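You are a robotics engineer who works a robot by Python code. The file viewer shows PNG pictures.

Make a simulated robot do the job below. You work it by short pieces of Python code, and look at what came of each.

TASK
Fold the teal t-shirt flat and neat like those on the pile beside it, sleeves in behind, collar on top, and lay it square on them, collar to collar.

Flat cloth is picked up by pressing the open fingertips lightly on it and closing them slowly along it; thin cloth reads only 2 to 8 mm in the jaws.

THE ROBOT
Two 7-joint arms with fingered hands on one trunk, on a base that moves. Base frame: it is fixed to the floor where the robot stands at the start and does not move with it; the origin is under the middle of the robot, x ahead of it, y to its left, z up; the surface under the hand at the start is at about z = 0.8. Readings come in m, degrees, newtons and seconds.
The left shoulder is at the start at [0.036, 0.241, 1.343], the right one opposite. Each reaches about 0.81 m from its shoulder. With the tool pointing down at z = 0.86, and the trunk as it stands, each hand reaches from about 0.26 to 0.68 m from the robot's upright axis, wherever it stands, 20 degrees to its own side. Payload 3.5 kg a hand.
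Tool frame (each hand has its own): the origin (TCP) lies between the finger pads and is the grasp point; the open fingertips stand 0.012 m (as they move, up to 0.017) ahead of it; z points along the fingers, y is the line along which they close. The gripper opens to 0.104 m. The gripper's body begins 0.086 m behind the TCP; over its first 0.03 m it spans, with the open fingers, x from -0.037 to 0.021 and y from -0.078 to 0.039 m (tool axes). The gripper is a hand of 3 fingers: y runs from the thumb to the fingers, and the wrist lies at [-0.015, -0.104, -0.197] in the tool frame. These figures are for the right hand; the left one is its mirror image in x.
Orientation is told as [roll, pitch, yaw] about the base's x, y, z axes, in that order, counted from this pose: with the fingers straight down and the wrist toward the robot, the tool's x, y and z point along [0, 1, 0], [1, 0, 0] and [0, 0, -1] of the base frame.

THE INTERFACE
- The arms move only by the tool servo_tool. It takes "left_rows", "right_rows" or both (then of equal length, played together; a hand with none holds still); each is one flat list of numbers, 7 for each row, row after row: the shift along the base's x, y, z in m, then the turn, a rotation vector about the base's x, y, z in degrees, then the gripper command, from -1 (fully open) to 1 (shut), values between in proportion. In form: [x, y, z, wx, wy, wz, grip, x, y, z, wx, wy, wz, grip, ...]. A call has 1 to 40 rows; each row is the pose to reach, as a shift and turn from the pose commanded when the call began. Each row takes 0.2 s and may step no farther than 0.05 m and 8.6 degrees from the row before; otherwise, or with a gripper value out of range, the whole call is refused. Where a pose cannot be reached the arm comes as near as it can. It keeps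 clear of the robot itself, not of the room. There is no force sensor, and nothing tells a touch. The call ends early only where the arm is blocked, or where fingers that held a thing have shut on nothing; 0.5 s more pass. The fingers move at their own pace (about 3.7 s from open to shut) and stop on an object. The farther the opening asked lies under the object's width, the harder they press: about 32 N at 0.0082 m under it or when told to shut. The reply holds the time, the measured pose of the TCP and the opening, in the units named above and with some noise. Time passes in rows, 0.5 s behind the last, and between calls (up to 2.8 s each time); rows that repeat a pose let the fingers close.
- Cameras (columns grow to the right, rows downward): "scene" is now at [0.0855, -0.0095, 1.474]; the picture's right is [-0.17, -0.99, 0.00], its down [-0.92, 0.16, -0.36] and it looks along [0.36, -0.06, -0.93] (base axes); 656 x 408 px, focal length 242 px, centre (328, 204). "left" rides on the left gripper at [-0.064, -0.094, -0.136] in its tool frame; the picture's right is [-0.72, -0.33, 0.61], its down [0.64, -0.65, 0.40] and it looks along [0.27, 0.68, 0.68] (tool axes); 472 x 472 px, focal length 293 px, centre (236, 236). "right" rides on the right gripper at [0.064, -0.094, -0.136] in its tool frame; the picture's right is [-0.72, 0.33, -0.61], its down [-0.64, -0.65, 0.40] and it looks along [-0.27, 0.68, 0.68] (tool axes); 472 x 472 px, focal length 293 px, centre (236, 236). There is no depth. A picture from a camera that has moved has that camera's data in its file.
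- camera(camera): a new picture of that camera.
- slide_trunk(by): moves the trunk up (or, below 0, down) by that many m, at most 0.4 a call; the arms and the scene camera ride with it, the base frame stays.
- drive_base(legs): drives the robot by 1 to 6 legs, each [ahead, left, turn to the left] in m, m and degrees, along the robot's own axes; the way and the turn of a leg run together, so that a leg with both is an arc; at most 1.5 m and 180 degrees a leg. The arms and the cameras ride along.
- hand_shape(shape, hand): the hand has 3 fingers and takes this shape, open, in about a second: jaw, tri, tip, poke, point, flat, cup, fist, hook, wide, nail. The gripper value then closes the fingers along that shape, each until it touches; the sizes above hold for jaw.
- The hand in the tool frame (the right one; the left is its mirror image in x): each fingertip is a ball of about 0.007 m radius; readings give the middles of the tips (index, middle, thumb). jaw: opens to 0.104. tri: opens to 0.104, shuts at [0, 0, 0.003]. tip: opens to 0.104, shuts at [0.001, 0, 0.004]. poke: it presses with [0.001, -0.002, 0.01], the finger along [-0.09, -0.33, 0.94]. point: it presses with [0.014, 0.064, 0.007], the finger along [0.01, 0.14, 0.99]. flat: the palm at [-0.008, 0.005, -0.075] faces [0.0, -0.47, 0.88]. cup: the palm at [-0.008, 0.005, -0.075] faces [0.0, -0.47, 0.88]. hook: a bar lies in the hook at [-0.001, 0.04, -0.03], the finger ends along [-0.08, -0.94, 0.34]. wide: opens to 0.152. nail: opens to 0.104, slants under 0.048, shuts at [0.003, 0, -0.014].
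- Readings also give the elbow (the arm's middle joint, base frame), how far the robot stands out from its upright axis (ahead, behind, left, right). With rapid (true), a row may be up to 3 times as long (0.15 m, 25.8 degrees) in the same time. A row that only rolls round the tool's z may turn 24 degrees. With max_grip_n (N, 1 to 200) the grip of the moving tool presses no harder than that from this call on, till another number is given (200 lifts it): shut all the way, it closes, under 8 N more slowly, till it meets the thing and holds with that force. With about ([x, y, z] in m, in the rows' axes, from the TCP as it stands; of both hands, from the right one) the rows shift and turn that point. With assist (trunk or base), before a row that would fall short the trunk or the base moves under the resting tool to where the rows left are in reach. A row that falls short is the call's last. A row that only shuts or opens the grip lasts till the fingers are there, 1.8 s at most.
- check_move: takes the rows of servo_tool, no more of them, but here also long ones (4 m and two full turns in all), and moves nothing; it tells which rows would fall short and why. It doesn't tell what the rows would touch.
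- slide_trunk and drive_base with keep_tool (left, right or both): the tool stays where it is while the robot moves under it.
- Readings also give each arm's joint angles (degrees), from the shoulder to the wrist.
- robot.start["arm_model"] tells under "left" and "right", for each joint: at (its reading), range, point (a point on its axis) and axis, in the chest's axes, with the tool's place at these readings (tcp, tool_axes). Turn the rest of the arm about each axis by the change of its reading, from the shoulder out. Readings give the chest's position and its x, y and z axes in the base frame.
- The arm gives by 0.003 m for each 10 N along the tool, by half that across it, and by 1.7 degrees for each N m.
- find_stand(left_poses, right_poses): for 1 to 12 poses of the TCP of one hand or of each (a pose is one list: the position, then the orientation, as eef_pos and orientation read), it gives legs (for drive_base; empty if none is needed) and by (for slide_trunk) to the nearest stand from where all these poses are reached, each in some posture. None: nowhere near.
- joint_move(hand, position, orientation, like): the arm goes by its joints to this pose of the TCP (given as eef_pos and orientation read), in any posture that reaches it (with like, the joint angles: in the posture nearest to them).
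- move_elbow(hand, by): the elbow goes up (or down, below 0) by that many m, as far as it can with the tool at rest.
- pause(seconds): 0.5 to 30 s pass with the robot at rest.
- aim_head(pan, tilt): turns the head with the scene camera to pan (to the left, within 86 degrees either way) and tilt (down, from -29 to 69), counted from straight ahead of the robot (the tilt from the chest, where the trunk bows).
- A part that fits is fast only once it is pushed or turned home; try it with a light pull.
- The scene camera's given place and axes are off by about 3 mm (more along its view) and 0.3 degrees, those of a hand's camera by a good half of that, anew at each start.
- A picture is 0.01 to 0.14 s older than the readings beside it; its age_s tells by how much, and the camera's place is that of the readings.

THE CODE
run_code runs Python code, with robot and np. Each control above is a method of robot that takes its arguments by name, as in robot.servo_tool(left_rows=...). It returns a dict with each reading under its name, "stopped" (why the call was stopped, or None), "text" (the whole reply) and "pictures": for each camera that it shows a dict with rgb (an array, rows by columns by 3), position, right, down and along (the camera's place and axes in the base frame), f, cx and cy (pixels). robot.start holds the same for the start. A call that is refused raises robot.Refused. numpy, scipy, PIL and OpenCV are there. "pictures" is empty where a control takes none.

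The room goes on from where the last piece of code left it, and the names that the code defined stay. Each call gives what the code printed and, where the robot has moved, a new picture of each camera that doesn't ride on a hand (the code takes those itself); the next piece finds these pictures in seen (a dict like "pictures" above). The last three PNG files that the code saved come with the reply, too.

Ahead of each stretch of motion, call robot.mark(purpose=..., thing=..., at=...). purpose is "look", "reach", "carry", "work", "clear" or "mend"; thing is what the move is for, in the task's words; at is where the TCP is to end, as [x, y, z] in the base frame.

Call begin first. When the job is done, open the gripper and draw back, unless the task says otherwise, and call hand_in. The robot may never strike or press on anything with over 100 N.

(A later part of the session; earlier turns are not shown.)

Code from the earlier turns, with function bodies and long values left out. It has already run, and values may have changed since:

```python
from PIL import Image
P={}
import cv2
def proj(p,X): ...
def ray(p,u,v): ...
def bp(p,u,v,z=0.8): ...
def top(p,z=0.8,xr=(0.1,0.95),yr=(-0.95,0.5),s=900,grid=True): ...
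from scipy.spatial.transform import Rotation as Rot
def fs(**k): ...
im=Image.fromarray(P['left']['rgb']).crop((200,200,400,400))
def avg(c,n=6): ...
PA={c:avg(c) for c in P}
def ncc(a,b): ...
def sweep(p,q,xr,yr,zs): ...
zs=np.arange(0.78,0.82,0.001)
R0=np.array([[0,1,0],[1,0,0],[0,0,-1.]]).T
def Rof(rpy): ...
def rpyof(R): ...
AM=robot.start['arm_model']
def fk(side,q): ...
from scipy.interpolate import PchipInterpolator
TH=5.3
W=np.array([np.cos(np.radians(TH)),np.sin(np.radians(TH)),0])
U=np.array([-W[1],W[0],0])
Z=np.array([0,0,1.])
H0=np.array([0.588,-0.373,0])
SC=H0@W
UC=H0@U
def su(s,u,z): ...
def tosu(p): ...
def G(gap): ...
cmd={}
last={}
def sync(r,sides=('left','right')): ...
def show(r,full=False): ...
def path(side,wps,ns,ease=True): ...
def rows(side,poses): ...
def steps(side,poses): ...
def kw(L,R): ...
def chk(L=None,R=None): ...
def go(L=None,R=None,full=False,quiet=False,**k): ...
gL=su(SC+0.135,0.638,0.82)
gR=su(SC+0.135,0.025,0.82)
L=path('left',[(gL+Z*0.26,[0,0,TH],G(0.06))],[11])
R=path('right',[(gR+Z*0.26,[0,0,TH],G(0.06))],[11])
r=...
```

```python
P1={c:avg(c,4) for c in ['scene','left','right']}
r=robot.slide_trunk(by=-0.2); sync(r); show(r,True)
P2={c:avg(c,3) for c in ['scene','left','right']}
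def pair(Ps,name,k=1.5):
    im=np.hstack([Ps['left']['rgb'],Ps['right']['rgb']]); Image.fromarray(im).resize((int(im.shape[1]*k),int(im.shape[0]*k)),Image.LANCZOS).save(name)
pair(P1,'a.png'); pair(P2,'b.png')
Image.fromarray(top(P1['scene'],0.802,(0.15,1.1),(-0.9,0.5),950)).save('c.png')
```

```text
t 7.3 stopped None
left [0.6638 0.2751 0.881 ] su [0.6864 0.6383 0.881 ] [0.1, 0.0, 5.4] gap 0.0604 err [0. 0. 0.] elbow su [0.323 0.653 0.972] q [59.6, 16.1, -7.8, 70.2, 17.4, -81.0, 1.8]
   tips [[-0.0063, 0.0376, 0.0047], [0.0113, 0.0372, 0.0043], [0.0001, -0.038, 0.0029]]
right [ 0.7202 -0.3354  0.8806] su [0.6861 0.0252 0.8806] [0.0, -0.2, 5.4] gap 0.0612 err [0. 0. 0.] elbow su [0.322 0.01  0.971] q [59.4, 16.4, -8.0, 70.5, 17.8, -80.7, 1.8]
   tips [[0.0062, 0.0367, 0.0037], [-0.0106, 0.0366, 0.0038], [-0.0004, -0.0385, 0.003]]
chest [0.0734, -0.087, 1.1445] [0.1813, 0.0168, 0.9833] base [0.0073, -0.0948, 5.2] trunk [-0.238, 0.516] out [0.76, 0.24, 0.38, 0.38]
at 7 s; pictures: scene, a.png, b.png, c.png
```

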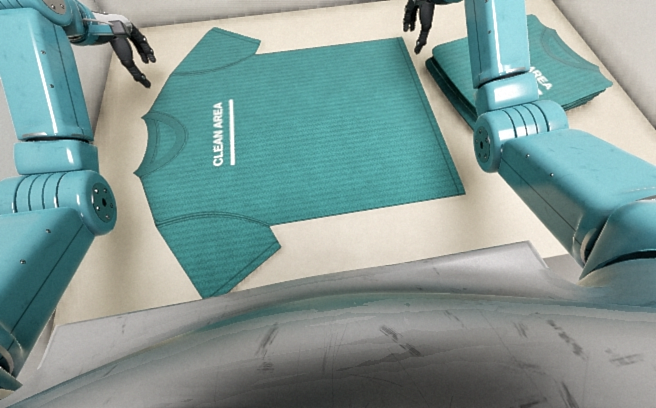

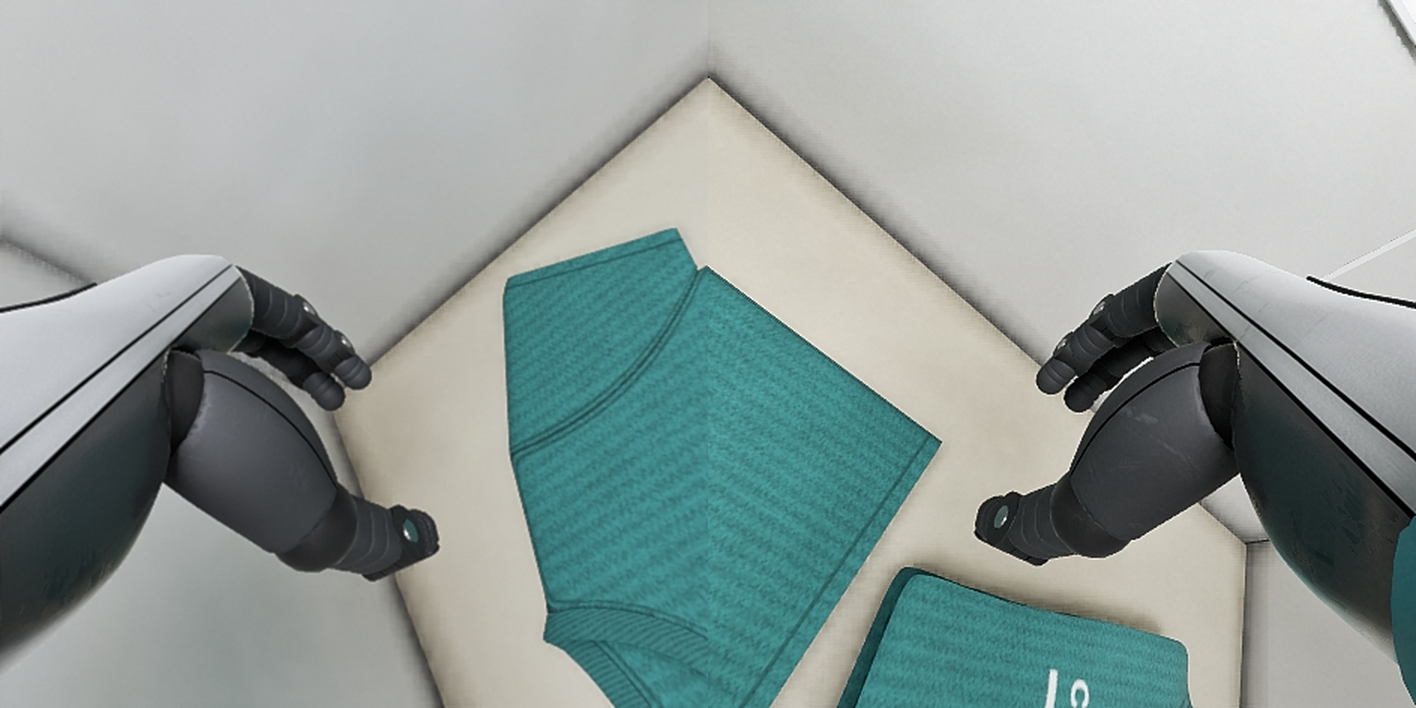

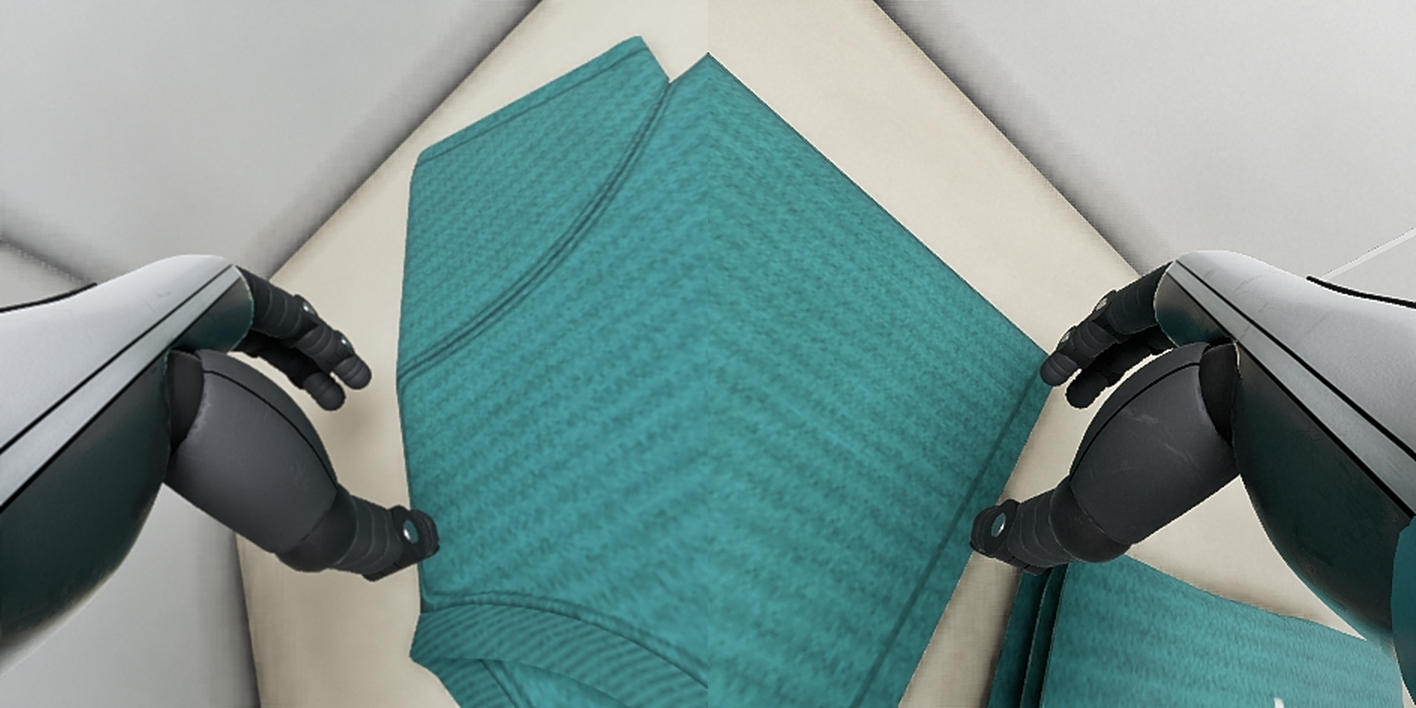

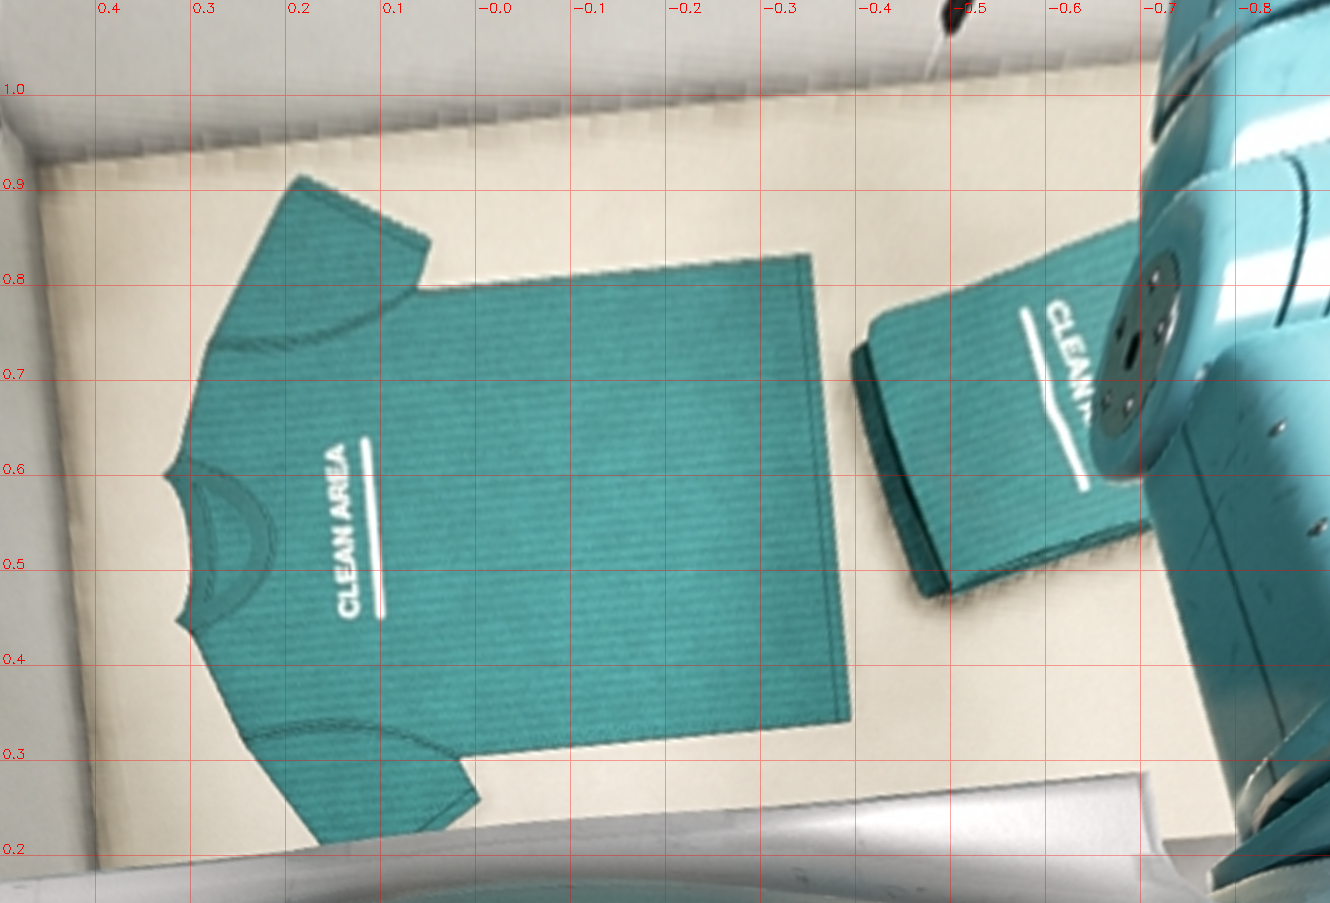

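```python
zs=np.arange(0.79,0.815,0.0005)
print(sweep(P1['left'],P2['left'],(0.66,0.8),(0.17,0.30),zs), sweep(P1['right'],P2['right'],(0.68,0.80),(-0.375,-0.30),zs))
def tops(p,z=0.802,sr=(0.12,0.98),ur=(-0.52,0.82),k=950,grid=True,pts=()):
    ss=np.arange(sr[1],sr[0],-1/k); us=np.arange(ur[1],ur[0],-1/k)
    Uu,Ss=np.meshgrid(us,ss)
    X=Ss[...,None]*W+(Uu[...,None]+UC)*U+z*Z
    uv,zz=proj(p,X); uv[zz<=0.01]=-10
    im=cv2.remap(np.ascontiguousarray(p['rgb']),(uv[...,0]-0.5).astype(np.float32),(uv[...,1]-0.5).astype(np.float32),cv2.INTER_CUBIC)
    if grid:
        ov=im.copy(); d=0.1 if k<1500 else 0.05
        for x in np.arange(np.ceil(sr[0]/d)*d,sr[1],d):
            r=int(round((sr[1]-x)*k)); cv2.line(ov,(0,r),(im.shape[1],r),(255,0,0),1)
            for o in (im,ov): cv2.putText(o,f'{x:.2f}',(2,r-2),0,0.45,(255,0,0),1)
        for y in np.arange(np.ceil(ur[0]/d)*d,ur[1],d):
            c=int(round((ur[1]-y)*k)); cv2.line(ov,(c,0),(c,im.shape[0]),(255,0,0),1)
            for o in (im,ov): cv2.putText(o,f'{y:.2f}',(c+2,12),0,0.45,(255,0,0),1)
        im=cv2.addWeighted(im,0.65,ov,0.35,0)
    for s,u in pts: cv2.circle(im,(int(round((ur[1]-u)*k)),int(round((sr[1]-s)*k))),4,(255,255,0),-1)
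    return im
def sv(im,n): Image.fromarray(im).save(n)
sv(np.hstack([tops(P2['left'],0.802,(0.58,0.86),(0.52,0.74),2500,pts=[(0.686,0.638)]),tops(P2['right'],0.802,(0.58,0.86),(-0.06,0.16),2500,pts=[(0.686,0.025)])]),'a.png')
sv(tops(P2['scene']),'b.png')
```

```text
(np.float64(0.801), np.float64(0.995)) (np.float64(0.806), np.float64(0.808))
at 7 s; pictures: a.png, b.png
```

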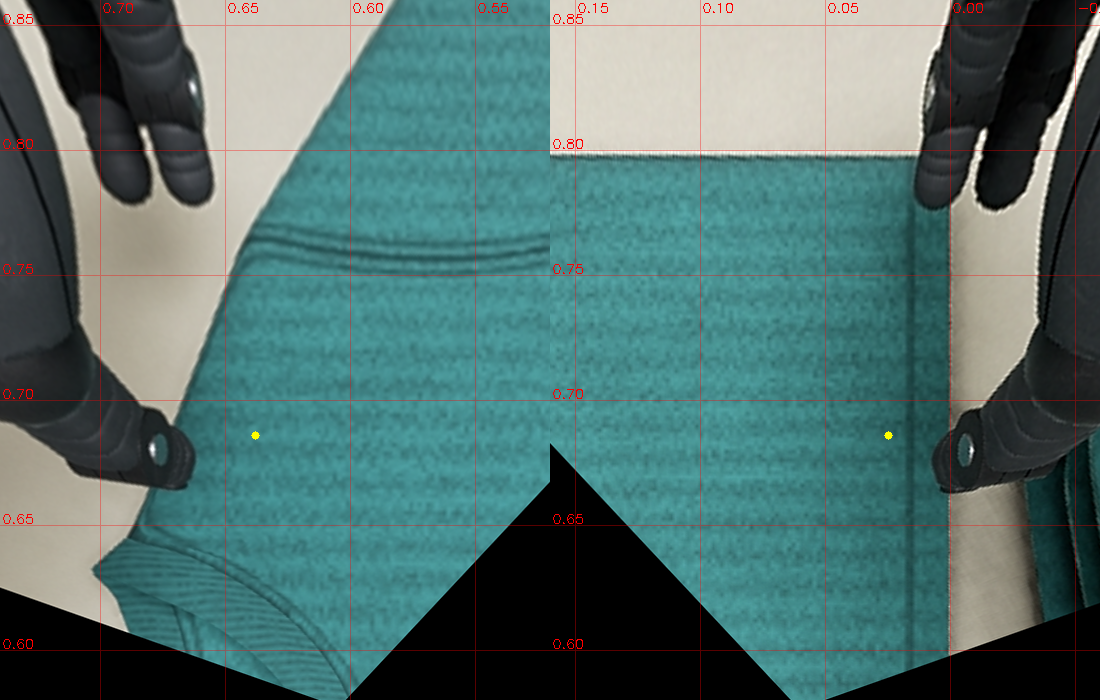

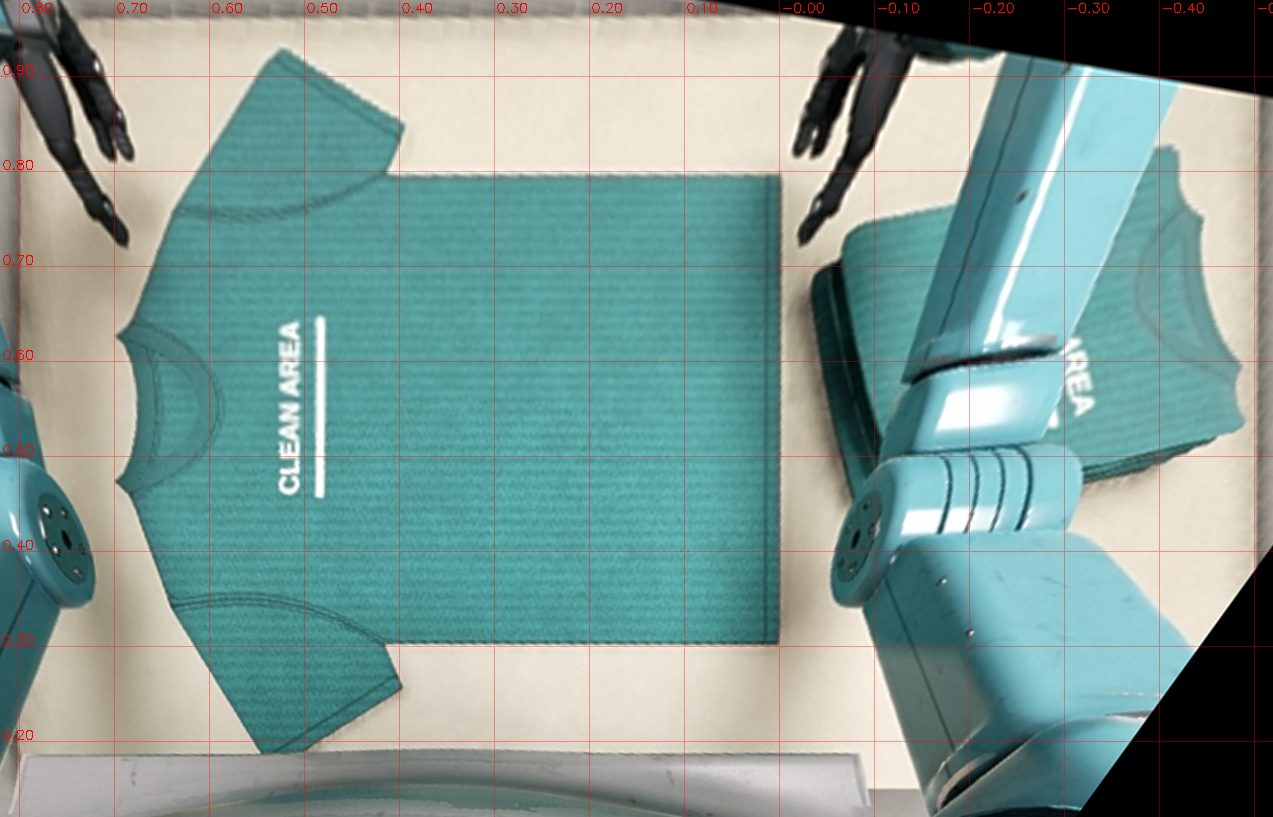

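```python
uL,uR=0.634,0.028
o=[0,-0.7,TH]
L=path('left',[(su(0.686,uL,0.819),o,G(0.06)),(su(0.686,uL,0.8115),o,G(0.06))],[4,2]); R=path('right',[(su(0.686,uR,0.819),o,G(0.06)),(su(0.686,uR,0.8115),o,G(0.06))],[4,2])
if chk(L,R): r=go(L,R,True)
def cams(n=2): return {c:avg(c,n) for c in ['scene','left','right']}
Pc=cams(); pair(Pc,'a.png')
```

```text
left 6 steps (np.float64(0.021), np.float64(0.25))
right 6 steps (np.float64(0.0208), np.float64(0.18))
every row is in reach
t 8.8 stopped None
left [0.6635 0.2709 0.8132] su [0.6857 0.6342 0.8132] [0.0, -0.6, 5.4] gap 0.0604 err [-0.3  0.1  1.7] elbow su [0.307 0.646 0.948] q [54.0, 14.9, -8.1, 65.8, 16.5, -70.6, 1.2]
   tips [[-0.0063, 0.0376, 0.0047], [0.0113, 0.0372, 0.0043], [0.0001, -0.038, 0.0029]]
right [ 0.72   -0.3323  0.8141] su [0.6862 0.0283 0.8141] [-0.1, -0.7, 5.4] gap 0.0611 err [0.2 0.4 2.6] elbow su [0.307 0.017 0.949] q [54.2, 15.2, -8.4, 65.6, 16.9, -70.4, 1.0]
   tips [[0.0062, 0.0367, 0.0037], [-0.0106, 0.0366, 0.0038], [-0.0004, -0.0385, 0.003]]
chest [0.0724, -0.0871, 1.1447] [0.1803, 0.0167, 0.9835] base [0.0074, -0.0948, 5.2] trunk [-0.238, 0.516] out [0.76, 0.24, 0.37, 0.38]
at 9 s; pictures: scene, a.png
```

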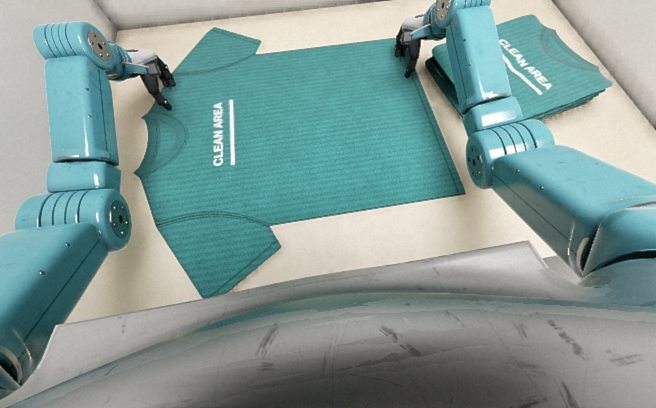

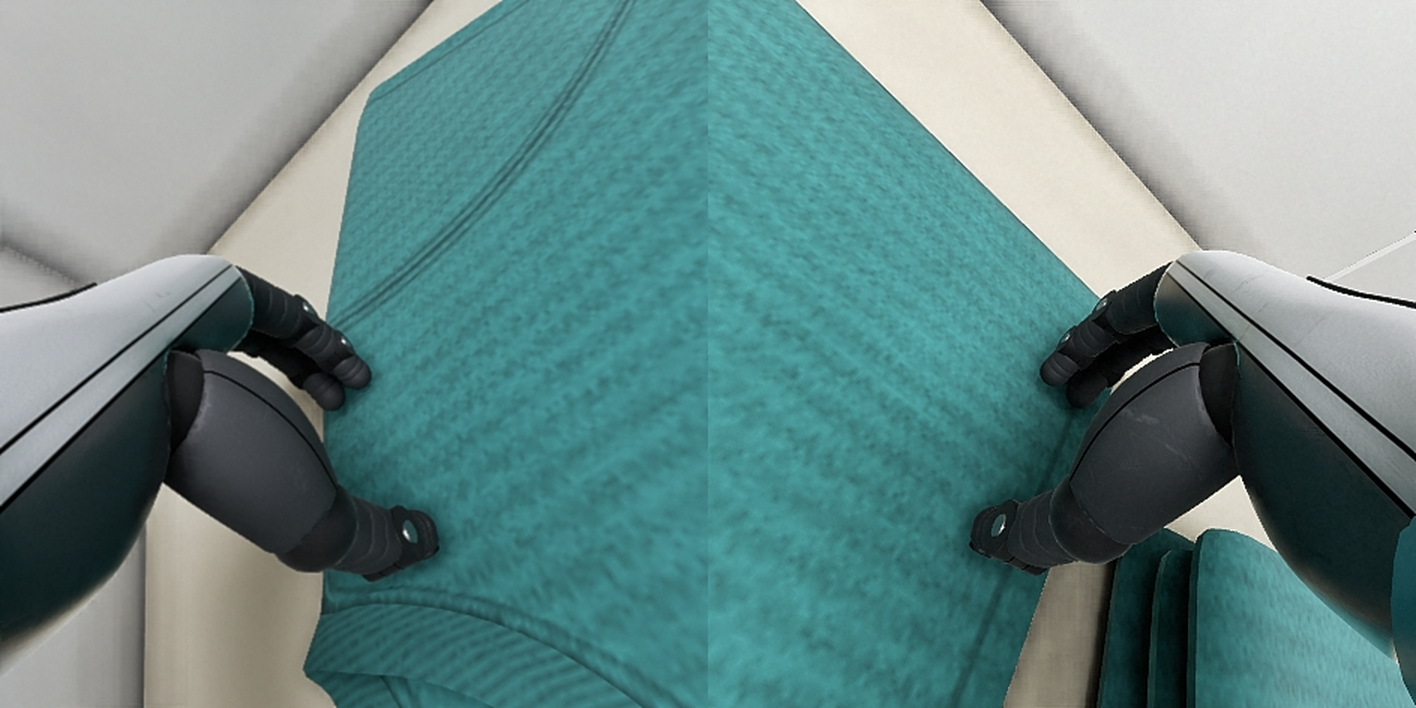

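```python
robot.mark(purpose='work',thing='teal t-shirt',at=[float(x) for x in cmd['right'][0]])
def closing(side,n=13,dz=-0.001,hold=2,shift=None):
    p,Rr,g=cmd[side]; sh=np.zeros(3) if shift is None else shift
    return [(p+Z*dz*min(1,(i+1)/2)+sh*min(1,(i+1)/n),Rr,g+(1-g)*min(1,(i+1)/n)) for i in range(n+hold)]
r=go(closing('left'),closing('right'),True)
Pc=cams(); pair(Pc,'a.png'); sv(tops(Pc['scene']),'b.png')
```

```text
t 14.9 stopped None
left [0.664  0.2707 0.8127] su [0.6862 0.6339 0.8127] [-0.1, -1.0, 5.3] gap 0.0074 err [ 0.2 -0.1  2.2] elbow su [0.306 0.646 0.947] q [53.7, 14.9, -8.0, 66.1, 16.5, -70.2, 1.2]
   tips [[-0.0067, 0.011, 0.0039], [0.0116, 0.0102, 0.0023], [-0.0016, -0.0042, 0.0003]]
right [ 0.7198 -0.3311  0.8132] su [0.6861 0.0295 0.8132] [0.0, -0.9, 5.5] gap 0.0088 err [-0.   1.6  2.7] elbow su [0.307 0.017 0.948] q [53.9, 15.2, -8.4, 65.9, 17.0, -70.2, 1.1]
   tips [[0.005, 0.0118, 0.0028], [-0.0104, 0.0112, 0.003], [0.0008, -0.005, -0.0008]]
chest [0.0725, -0.0869, 1.1446] [0.1804, 0.0168, 0.9834] base [0.0074, -0.0948, 5.2] trunk [-0.238, 0.516] out [0.74, 0.24, 0.37, 0.38]
at 15 s; pictures: scene, a.png, b.png
```

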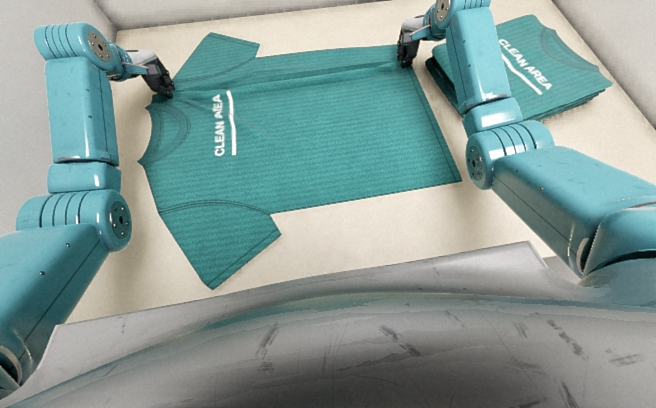

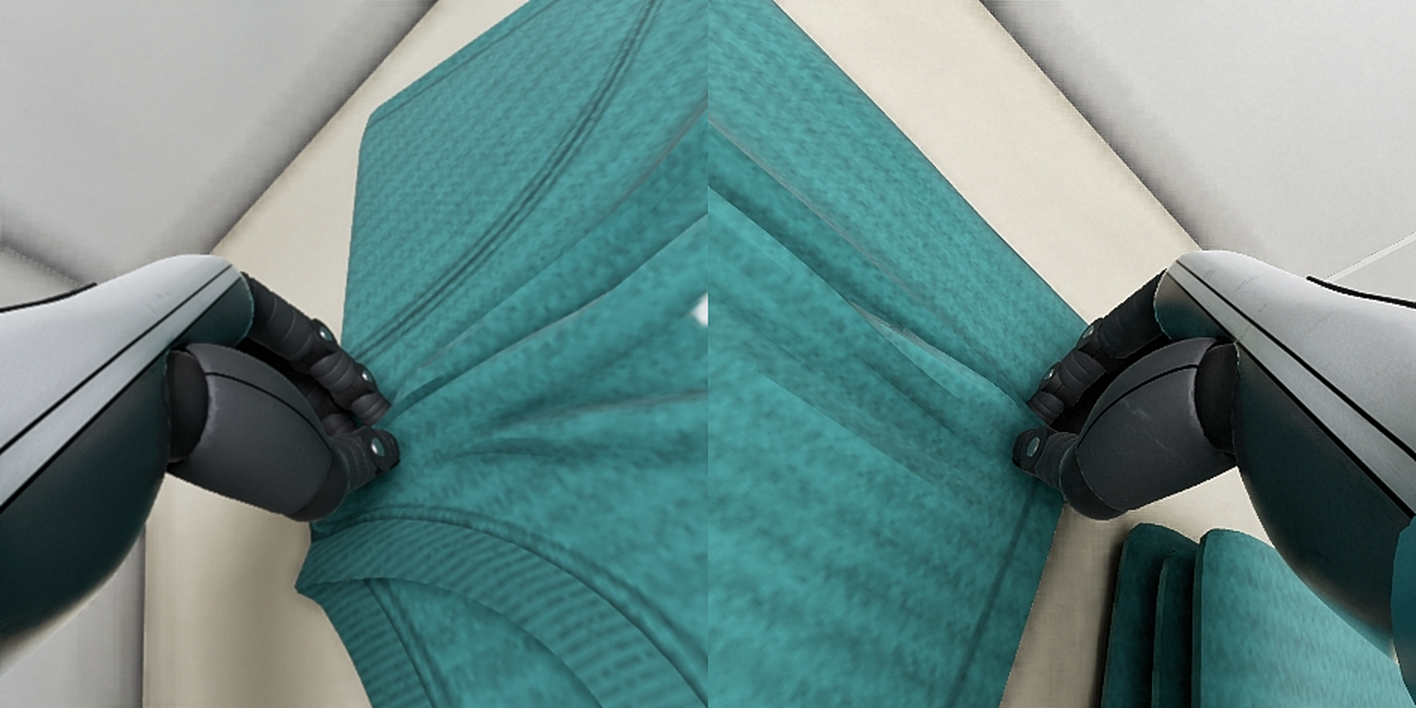

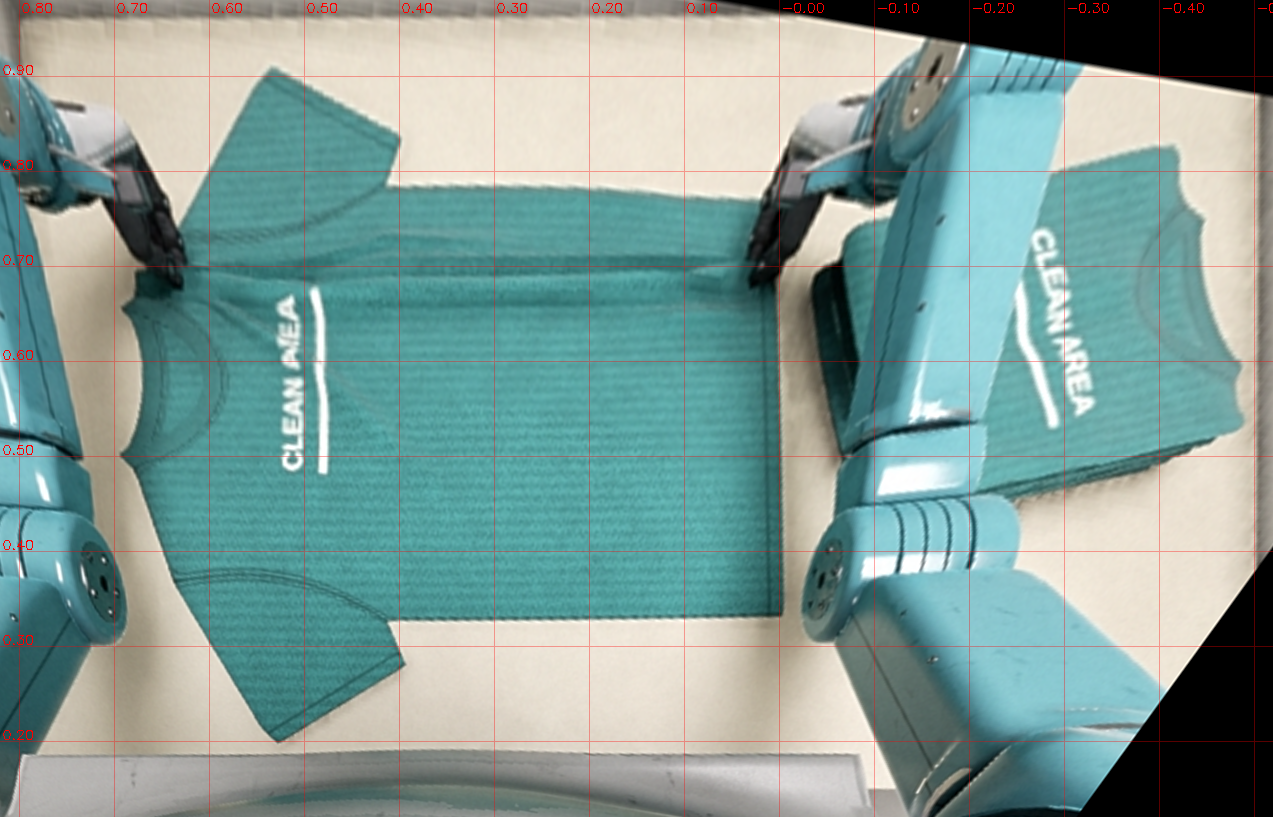

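```python
robot.mark(purpose='work',thing='teal t-shirt',at=[float(x) for x in su(0.80,uR,1.32)])
uL2,uR2=uL+0.001,uR-0.001
def both(pts,ns,ul,ur,g=1,yl=TH,yr=TH):
    return (path('left',[(su(s,ul,z),[0,p,yl],g) for s,z,p in pts],ns),path('right',[(su(s,ur,z),[0,p,yr],g) for s,z,p in pts],ns))
L,R=both([(0.69,0.85,-3),(0.80,1.12,-50)],[3,11],uL2,uR2)
if chk(L,R): r=go(L,R,True)
Pc=cams(); pair(Pc,'a.png')
```

```text
left 14 steps (np.float64(0.0363), np.float64(6.11))
right 14 steps (np.float64(0.0362), np.float64(6.11))
every row is in reach
t 18.3 stopped None
left [0.7772 0.2824 1.1191] su [0.8    0.6351 1.1191] [0.2, -50.2, 4.9] gap 0.0041 err [-0.   0.1 -0.9] elbow su [0.349 0.643 1.01 ] q [68.6, 14.0, -4.7, 71.9, 15.0, -42.1, -0.3]
   tips [[-0.0055, 0.0122, 0.0046], [0.0113, 0.0103, 0.0039], [-0.0014, -0.0033, 0.0005]]
right [ 0.8335 -0.3225  1.1197] su [0.8001 0.0276 1.1197] [-0.4, -49.9, 5.8] gap 0.0053 err [ 0.1  0.6 -0.3] elbow su [0.349 0.02  1.012] q [69.0, 14.4, -5.0, 71.5, 15.5, -42.5, -0.4]
   tips [[0.0059, 0.0118, 0.0042], [-0.0114, 0.0104, 0.0035], [0.0012, -0.004, -0.0004]]
chest [0.0734, -0.0869, 1.1444] [0.1813, 0.0169, 0.9833] base [0.0074, -0.0948, 5.2] trunk [-0.238, 0.516] out [0.82, 0.24, 0.37, 0.37]
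at 19 s; pictures: scene, a.png
```

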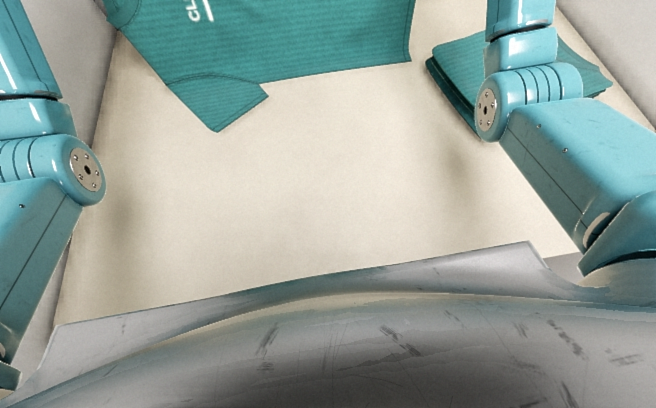

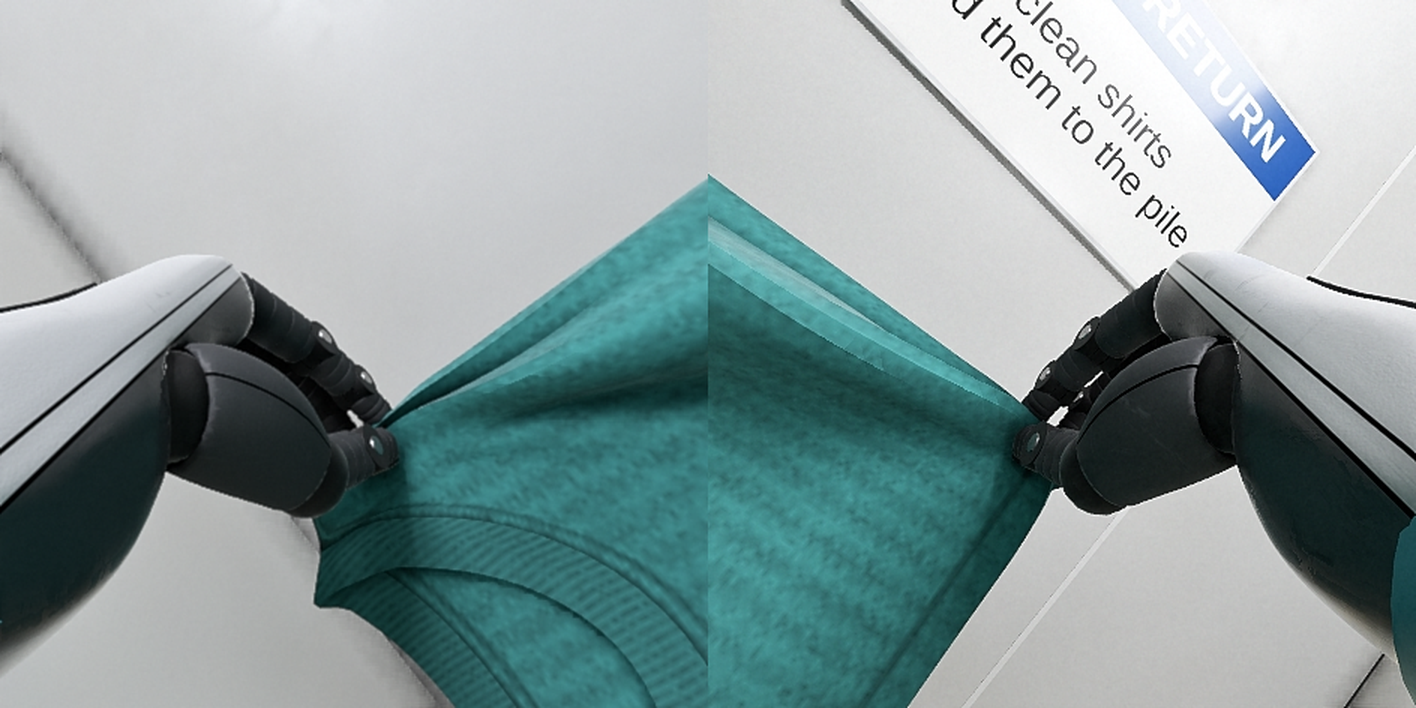

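```python
r=robot.slide_trunk(by=0.21); sync(r); show(r,True)
Pc=cams(); pair(Pc,'a.png')
im=Image.fromarray(Pc['scene']['rgb']).crop((80,0,560,200)); im.resize((im.width*3,im.height*3),Image.LANCZOS).save('b.png')
```

```text
t 22.5 stopped None
left [0.7774 0.2821 1.3272] su [0.8001 0.6348 1.3272] [0.2, -50.2, 5.0] gap 0.0041 err [0. 0. 0.] elbow su [0.32  0.634 1.275] q [71.5, 12.6, -9.1, 47.8, 19.0, -29.2, -4.2]
   tips [[-0.0055, 0.0122, 0.0046], [0.0113, 0.0103, 0.0039], [-0.0014, -0.0033, 0.0005]]
right [ 0.834  -0.3227  1.3283] su [0.8006 0.0274 1.3283] [0.1, -50.0, 5.3] gap 0.0053 err [0. 0. 0.] elbow su [0.321 0.03  1.277] q [72.0, 12.6, -8.8, 47.2, 19.1, -29.3, -4.4]
   tips [[0.0059, 0.0118, 0.0042], [-0.0114, 0.0104, 0.0035], [0.0012, -0.004, -0.0004]]
chest [0.0226, -0.0917, 1.354] [0.0398, 0.0037, 0.9992] base [0.0075, -0.0948, 5.2] trunk [-0.448, 0.306] out [0.82, 0.24, 0.36, 0.36]
at 24 s; pictures: scene, a.png, b.png
```

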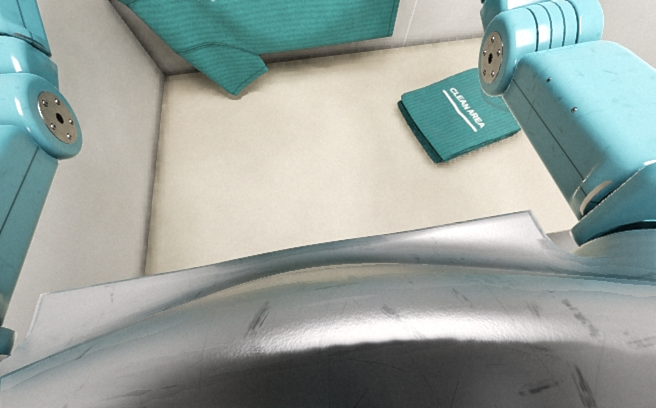

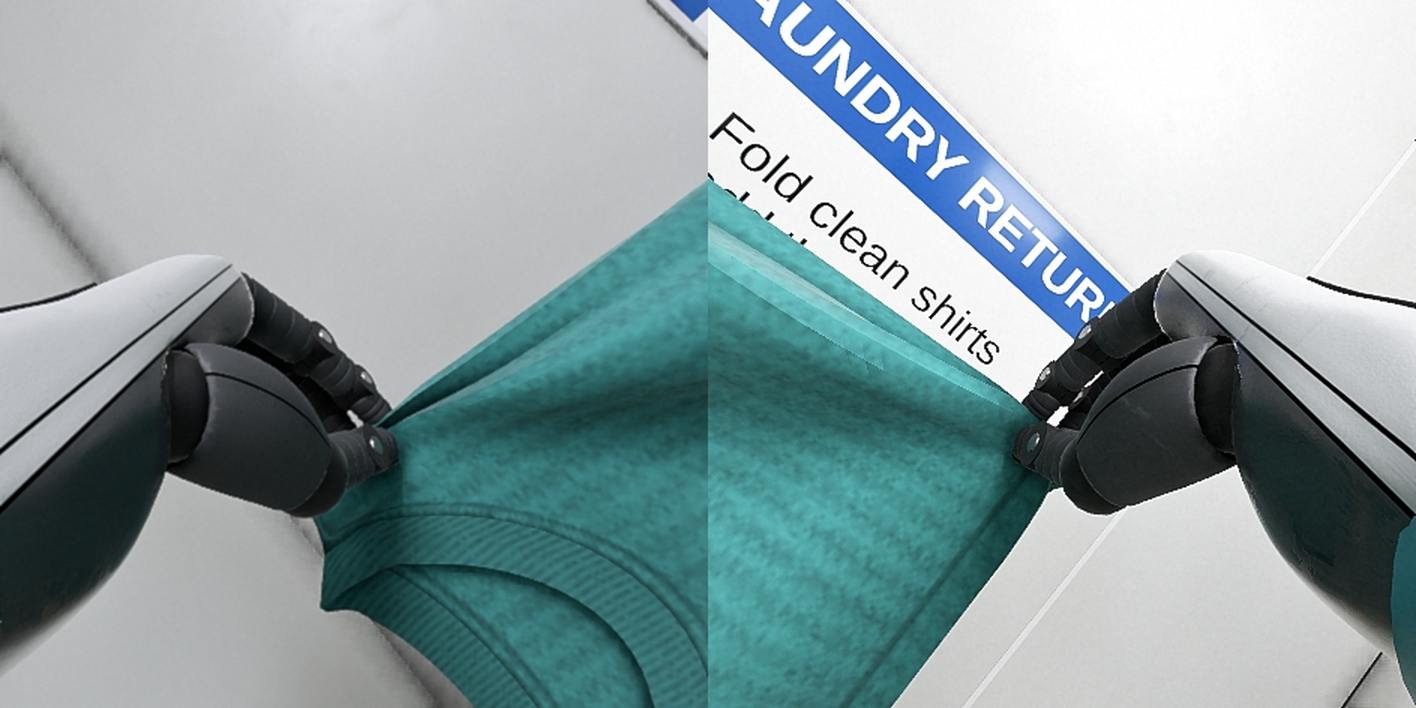

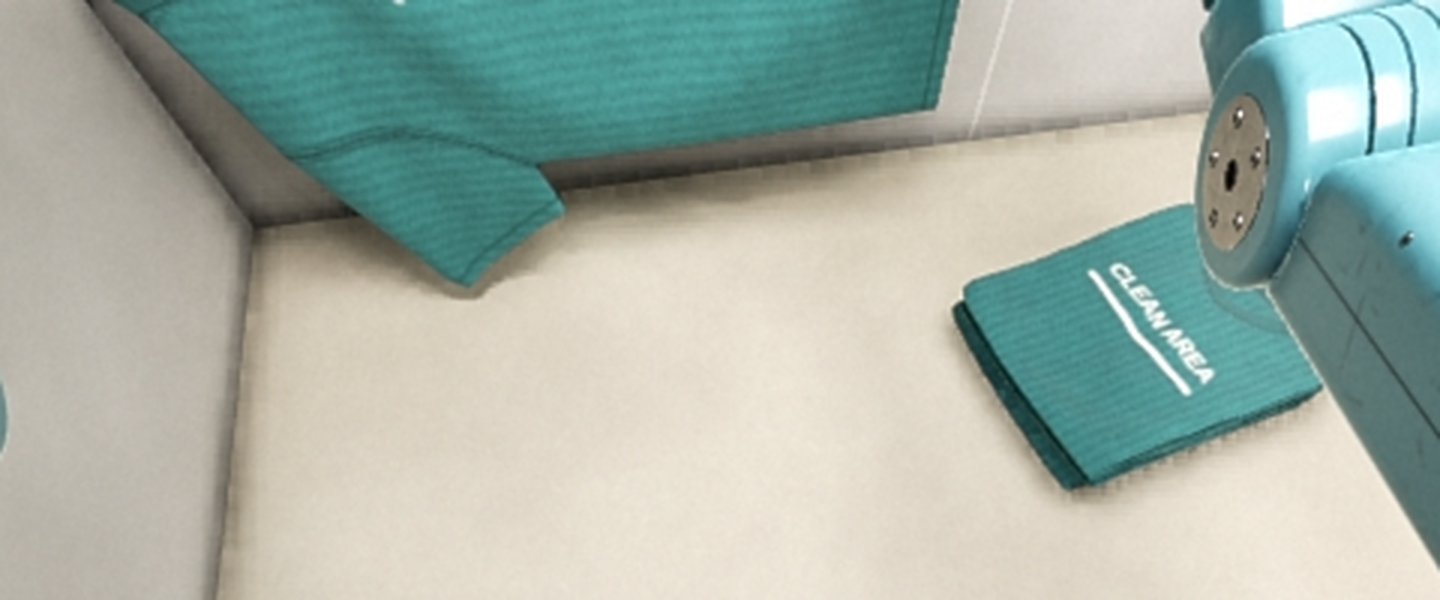

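```python
p=Pc['scene']
def bps(p,u,v,s):
    d=ray(p,u,v); t=(s-p['position']@W)/(d@W); return tosu(p['position']+t*d)
for s in (0.78,0.80,0.82): print(bps(p,236.3,96,s),bps(p,392,35.5,s),bps(p,268,70,s))
print(tosu(bp(p,236.3,96,0.802)))
robot.mark(purpose='work',thing='teal t-shirt',at=[float(x) for x in su(0.28,uR,0.82)])
L,R=both([(0.765,1.295,-49),(0.53,1.07,-38),(0.285,0.83,-25)],[3,12,13],uL2,uR2)
chk(L,R)
```

```text
[0.78       0.52466659 0.83904508] [0.78       0.00693671 0.98693065] [0.78       0.39579714 0.92317296]
[0.8        0.53045971 0.82053187] [ 0.8        -0.00213374  0.9726631 ] [0.8        0.39789054 0.90707499]
[0.82       0.53625283 0.80201866] [ 0.82       -0.01120418  0.95839556] [0.82       0.39998393 0.89097701]
[0.82002016 0.53625867 0.802     ]
left 28 steps (np.float64(0.0351), np.float64(1.33))
right 28 steps (np.float64(0.0351), np.float64(1.33))
every row is in reach
at 24 s; pictures: scene
```

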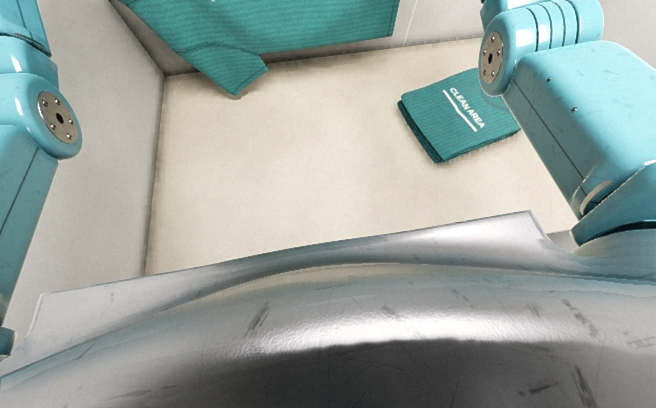

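```python
L,R=both([(0.765,1.303,-49),(0.525,1.075,-38)],[3,11],uL2,uR2)
r=go(L,R,True)
Pc=cams(); pair(Pc,'a.png'); sv(tops(Pc['scene']),'b.png')
```

```text
t 26.8 stopped None
left [0.5028 0.2572 1.077 ] su [0.5244 0.6354 1.077 ] [-0.1, -37.8, 5.3] gap 0.0041 err [-0.6  0.3  2. ] elbow su [0.061 0.667 1.067] q [2.0, 17.9, 3.5, 117.6, 11.9, -42.5, 7.7]
   tips [[-0.0055, 0.0122, 0.0046], [0.0113, 0.0103, 0.0039], [-0.0014, -0.0033, 0.0005]]
right [ 0.5588 -0.3486  1.076 ] su [0.5242 0.027  1.076 ] [0.1, -38.1, 5.2] gap 0.0052 err [-0.8 -0.1  1. ] elbow su [ 0.06  -0.003  1.067] q [1.7, 17.9, 3.9, 117.3, 12.2, -41.7, 7.4]
   tips [[0.0059, 0.0118, 0.0042], [-0.0119, 0.0107, 0.0037], [0.0019, -0.0039, 0.0004]]
chest [0.0223, -0.0917, 1.3541] [0.0396, 0.0037, 0.9992] base [0.0074, -0.0948, 5.2] trunk [-0.448, 0.306] out [0.55, 0.24, 0.39, 0.39]
at 28 s; pictures: scene, a.png, b.png
```

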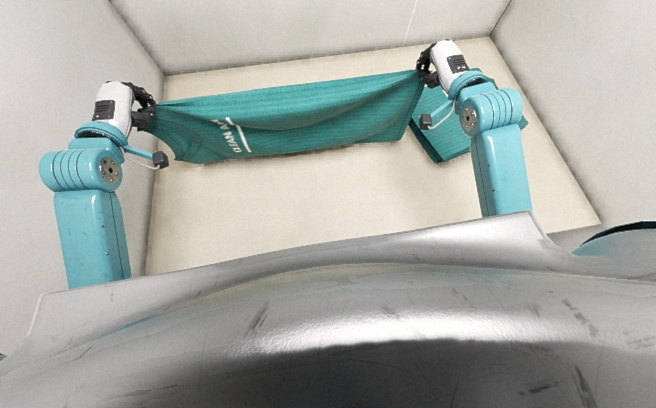

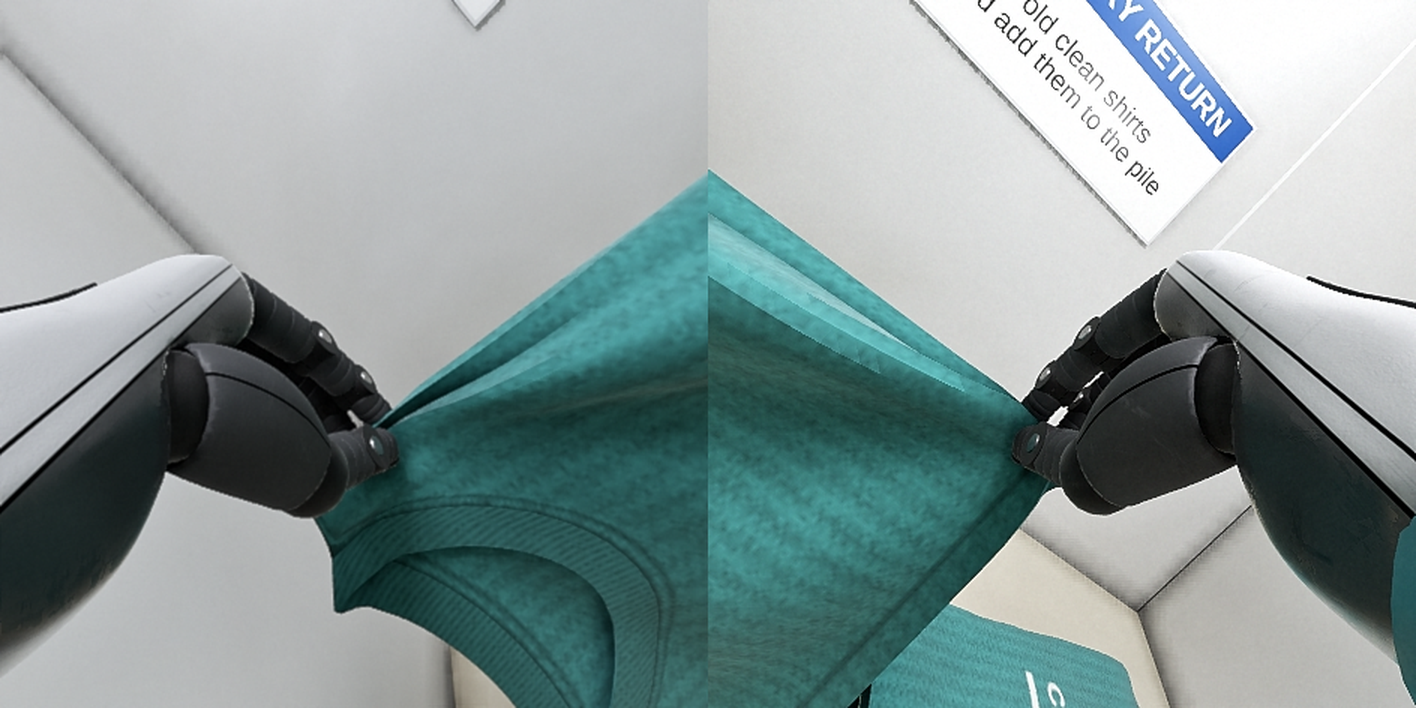

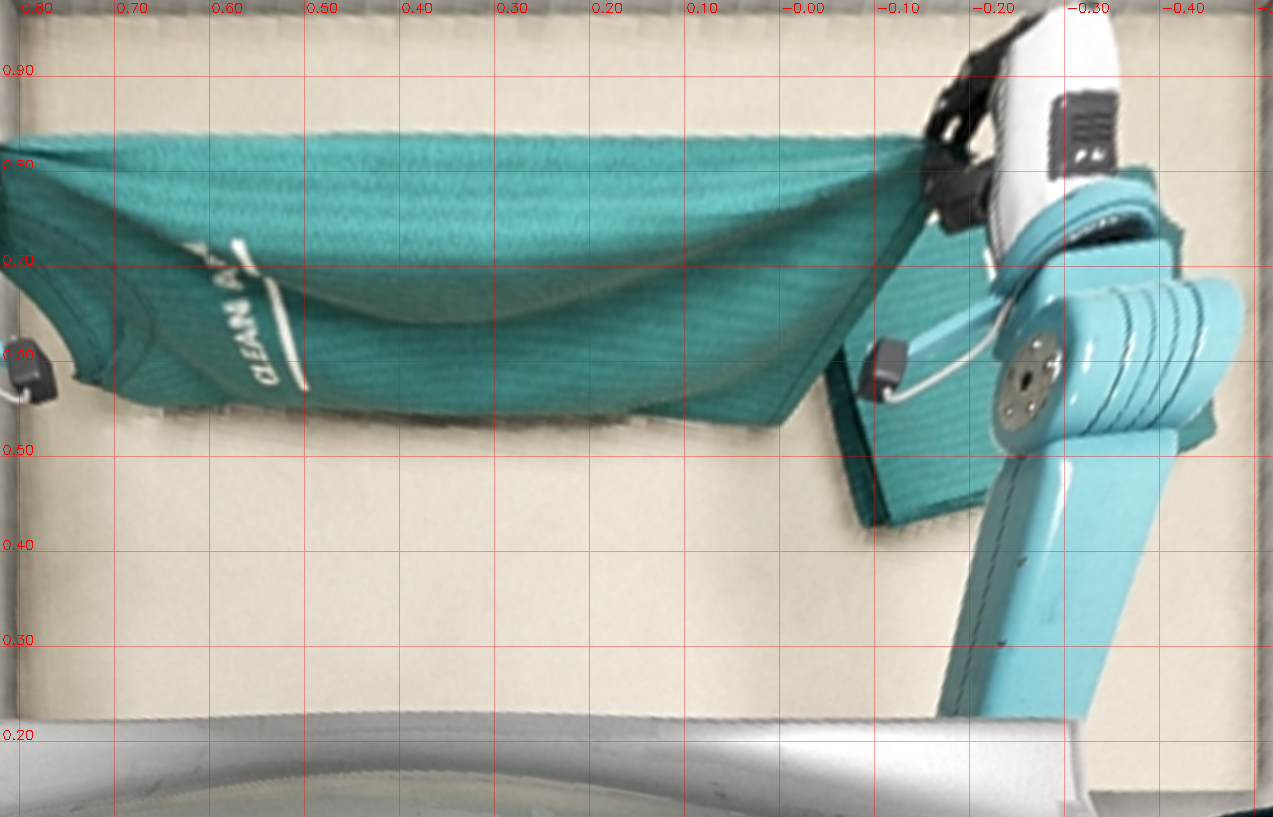

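```python
L,R=both([(0.335,0.885,-28)],[10],uL2,uR2)
if chk(L,R): r=go(L,R,True)
Pc=cams(); pair(Pc,'a.png'); sv(tops(Pc['scene']),'b.png')
```

```text
left 10 steps (np.float64(0.0398), np.float64(1.48))
right 10 steps (np.float64(0.0398), np.float64(1.48))
every row is in reach
t 29.9 stopped None
left [0.313  0.2393 0.8865] su [0.3338 0.6351 0.8865] [0.1, -27.8, 5.4] gap 0.004 err [-1.2 -0.   1.5] elbow su [-0.116  0.646  1.101] q [-34.0, 13.7, 5.0, 113.1, 9.6, -12.5, 5.0]
   tips [[-0.0055, 0.0122, 0.0046], [0.0114, 0.0094, 0.0031], [-0.0014, -0.0033, 0.0005]]
right [ 0.3693 -0.3662  0.8859] su [0.3339 0.027  0.8859] [0.0, -28.1, 5.4] gap 0.005 err [-1.1 -0.1  0.9] elbow su [-0.115  0.015  1.101] q [-34.0, 14.4, 5.0, 112.6, 10.6, -11.8, 4.7]
   tips [[0.0059, 0.0118, 0.0042], [-0.0119, 0.0102, 0.0024], [0.0019, -0.0039, 0.0004]]
chest [0.0222, -0.0917, 1.3541] [0.0394, 0.0036, 0.9992] base [0.0074, -0.0948, 5.2] trunk [-0.448, 0.306] out [0.37, 0.24, 0.37, 0.37]
at 30 s; pictures: scene, a.png, b.png
```

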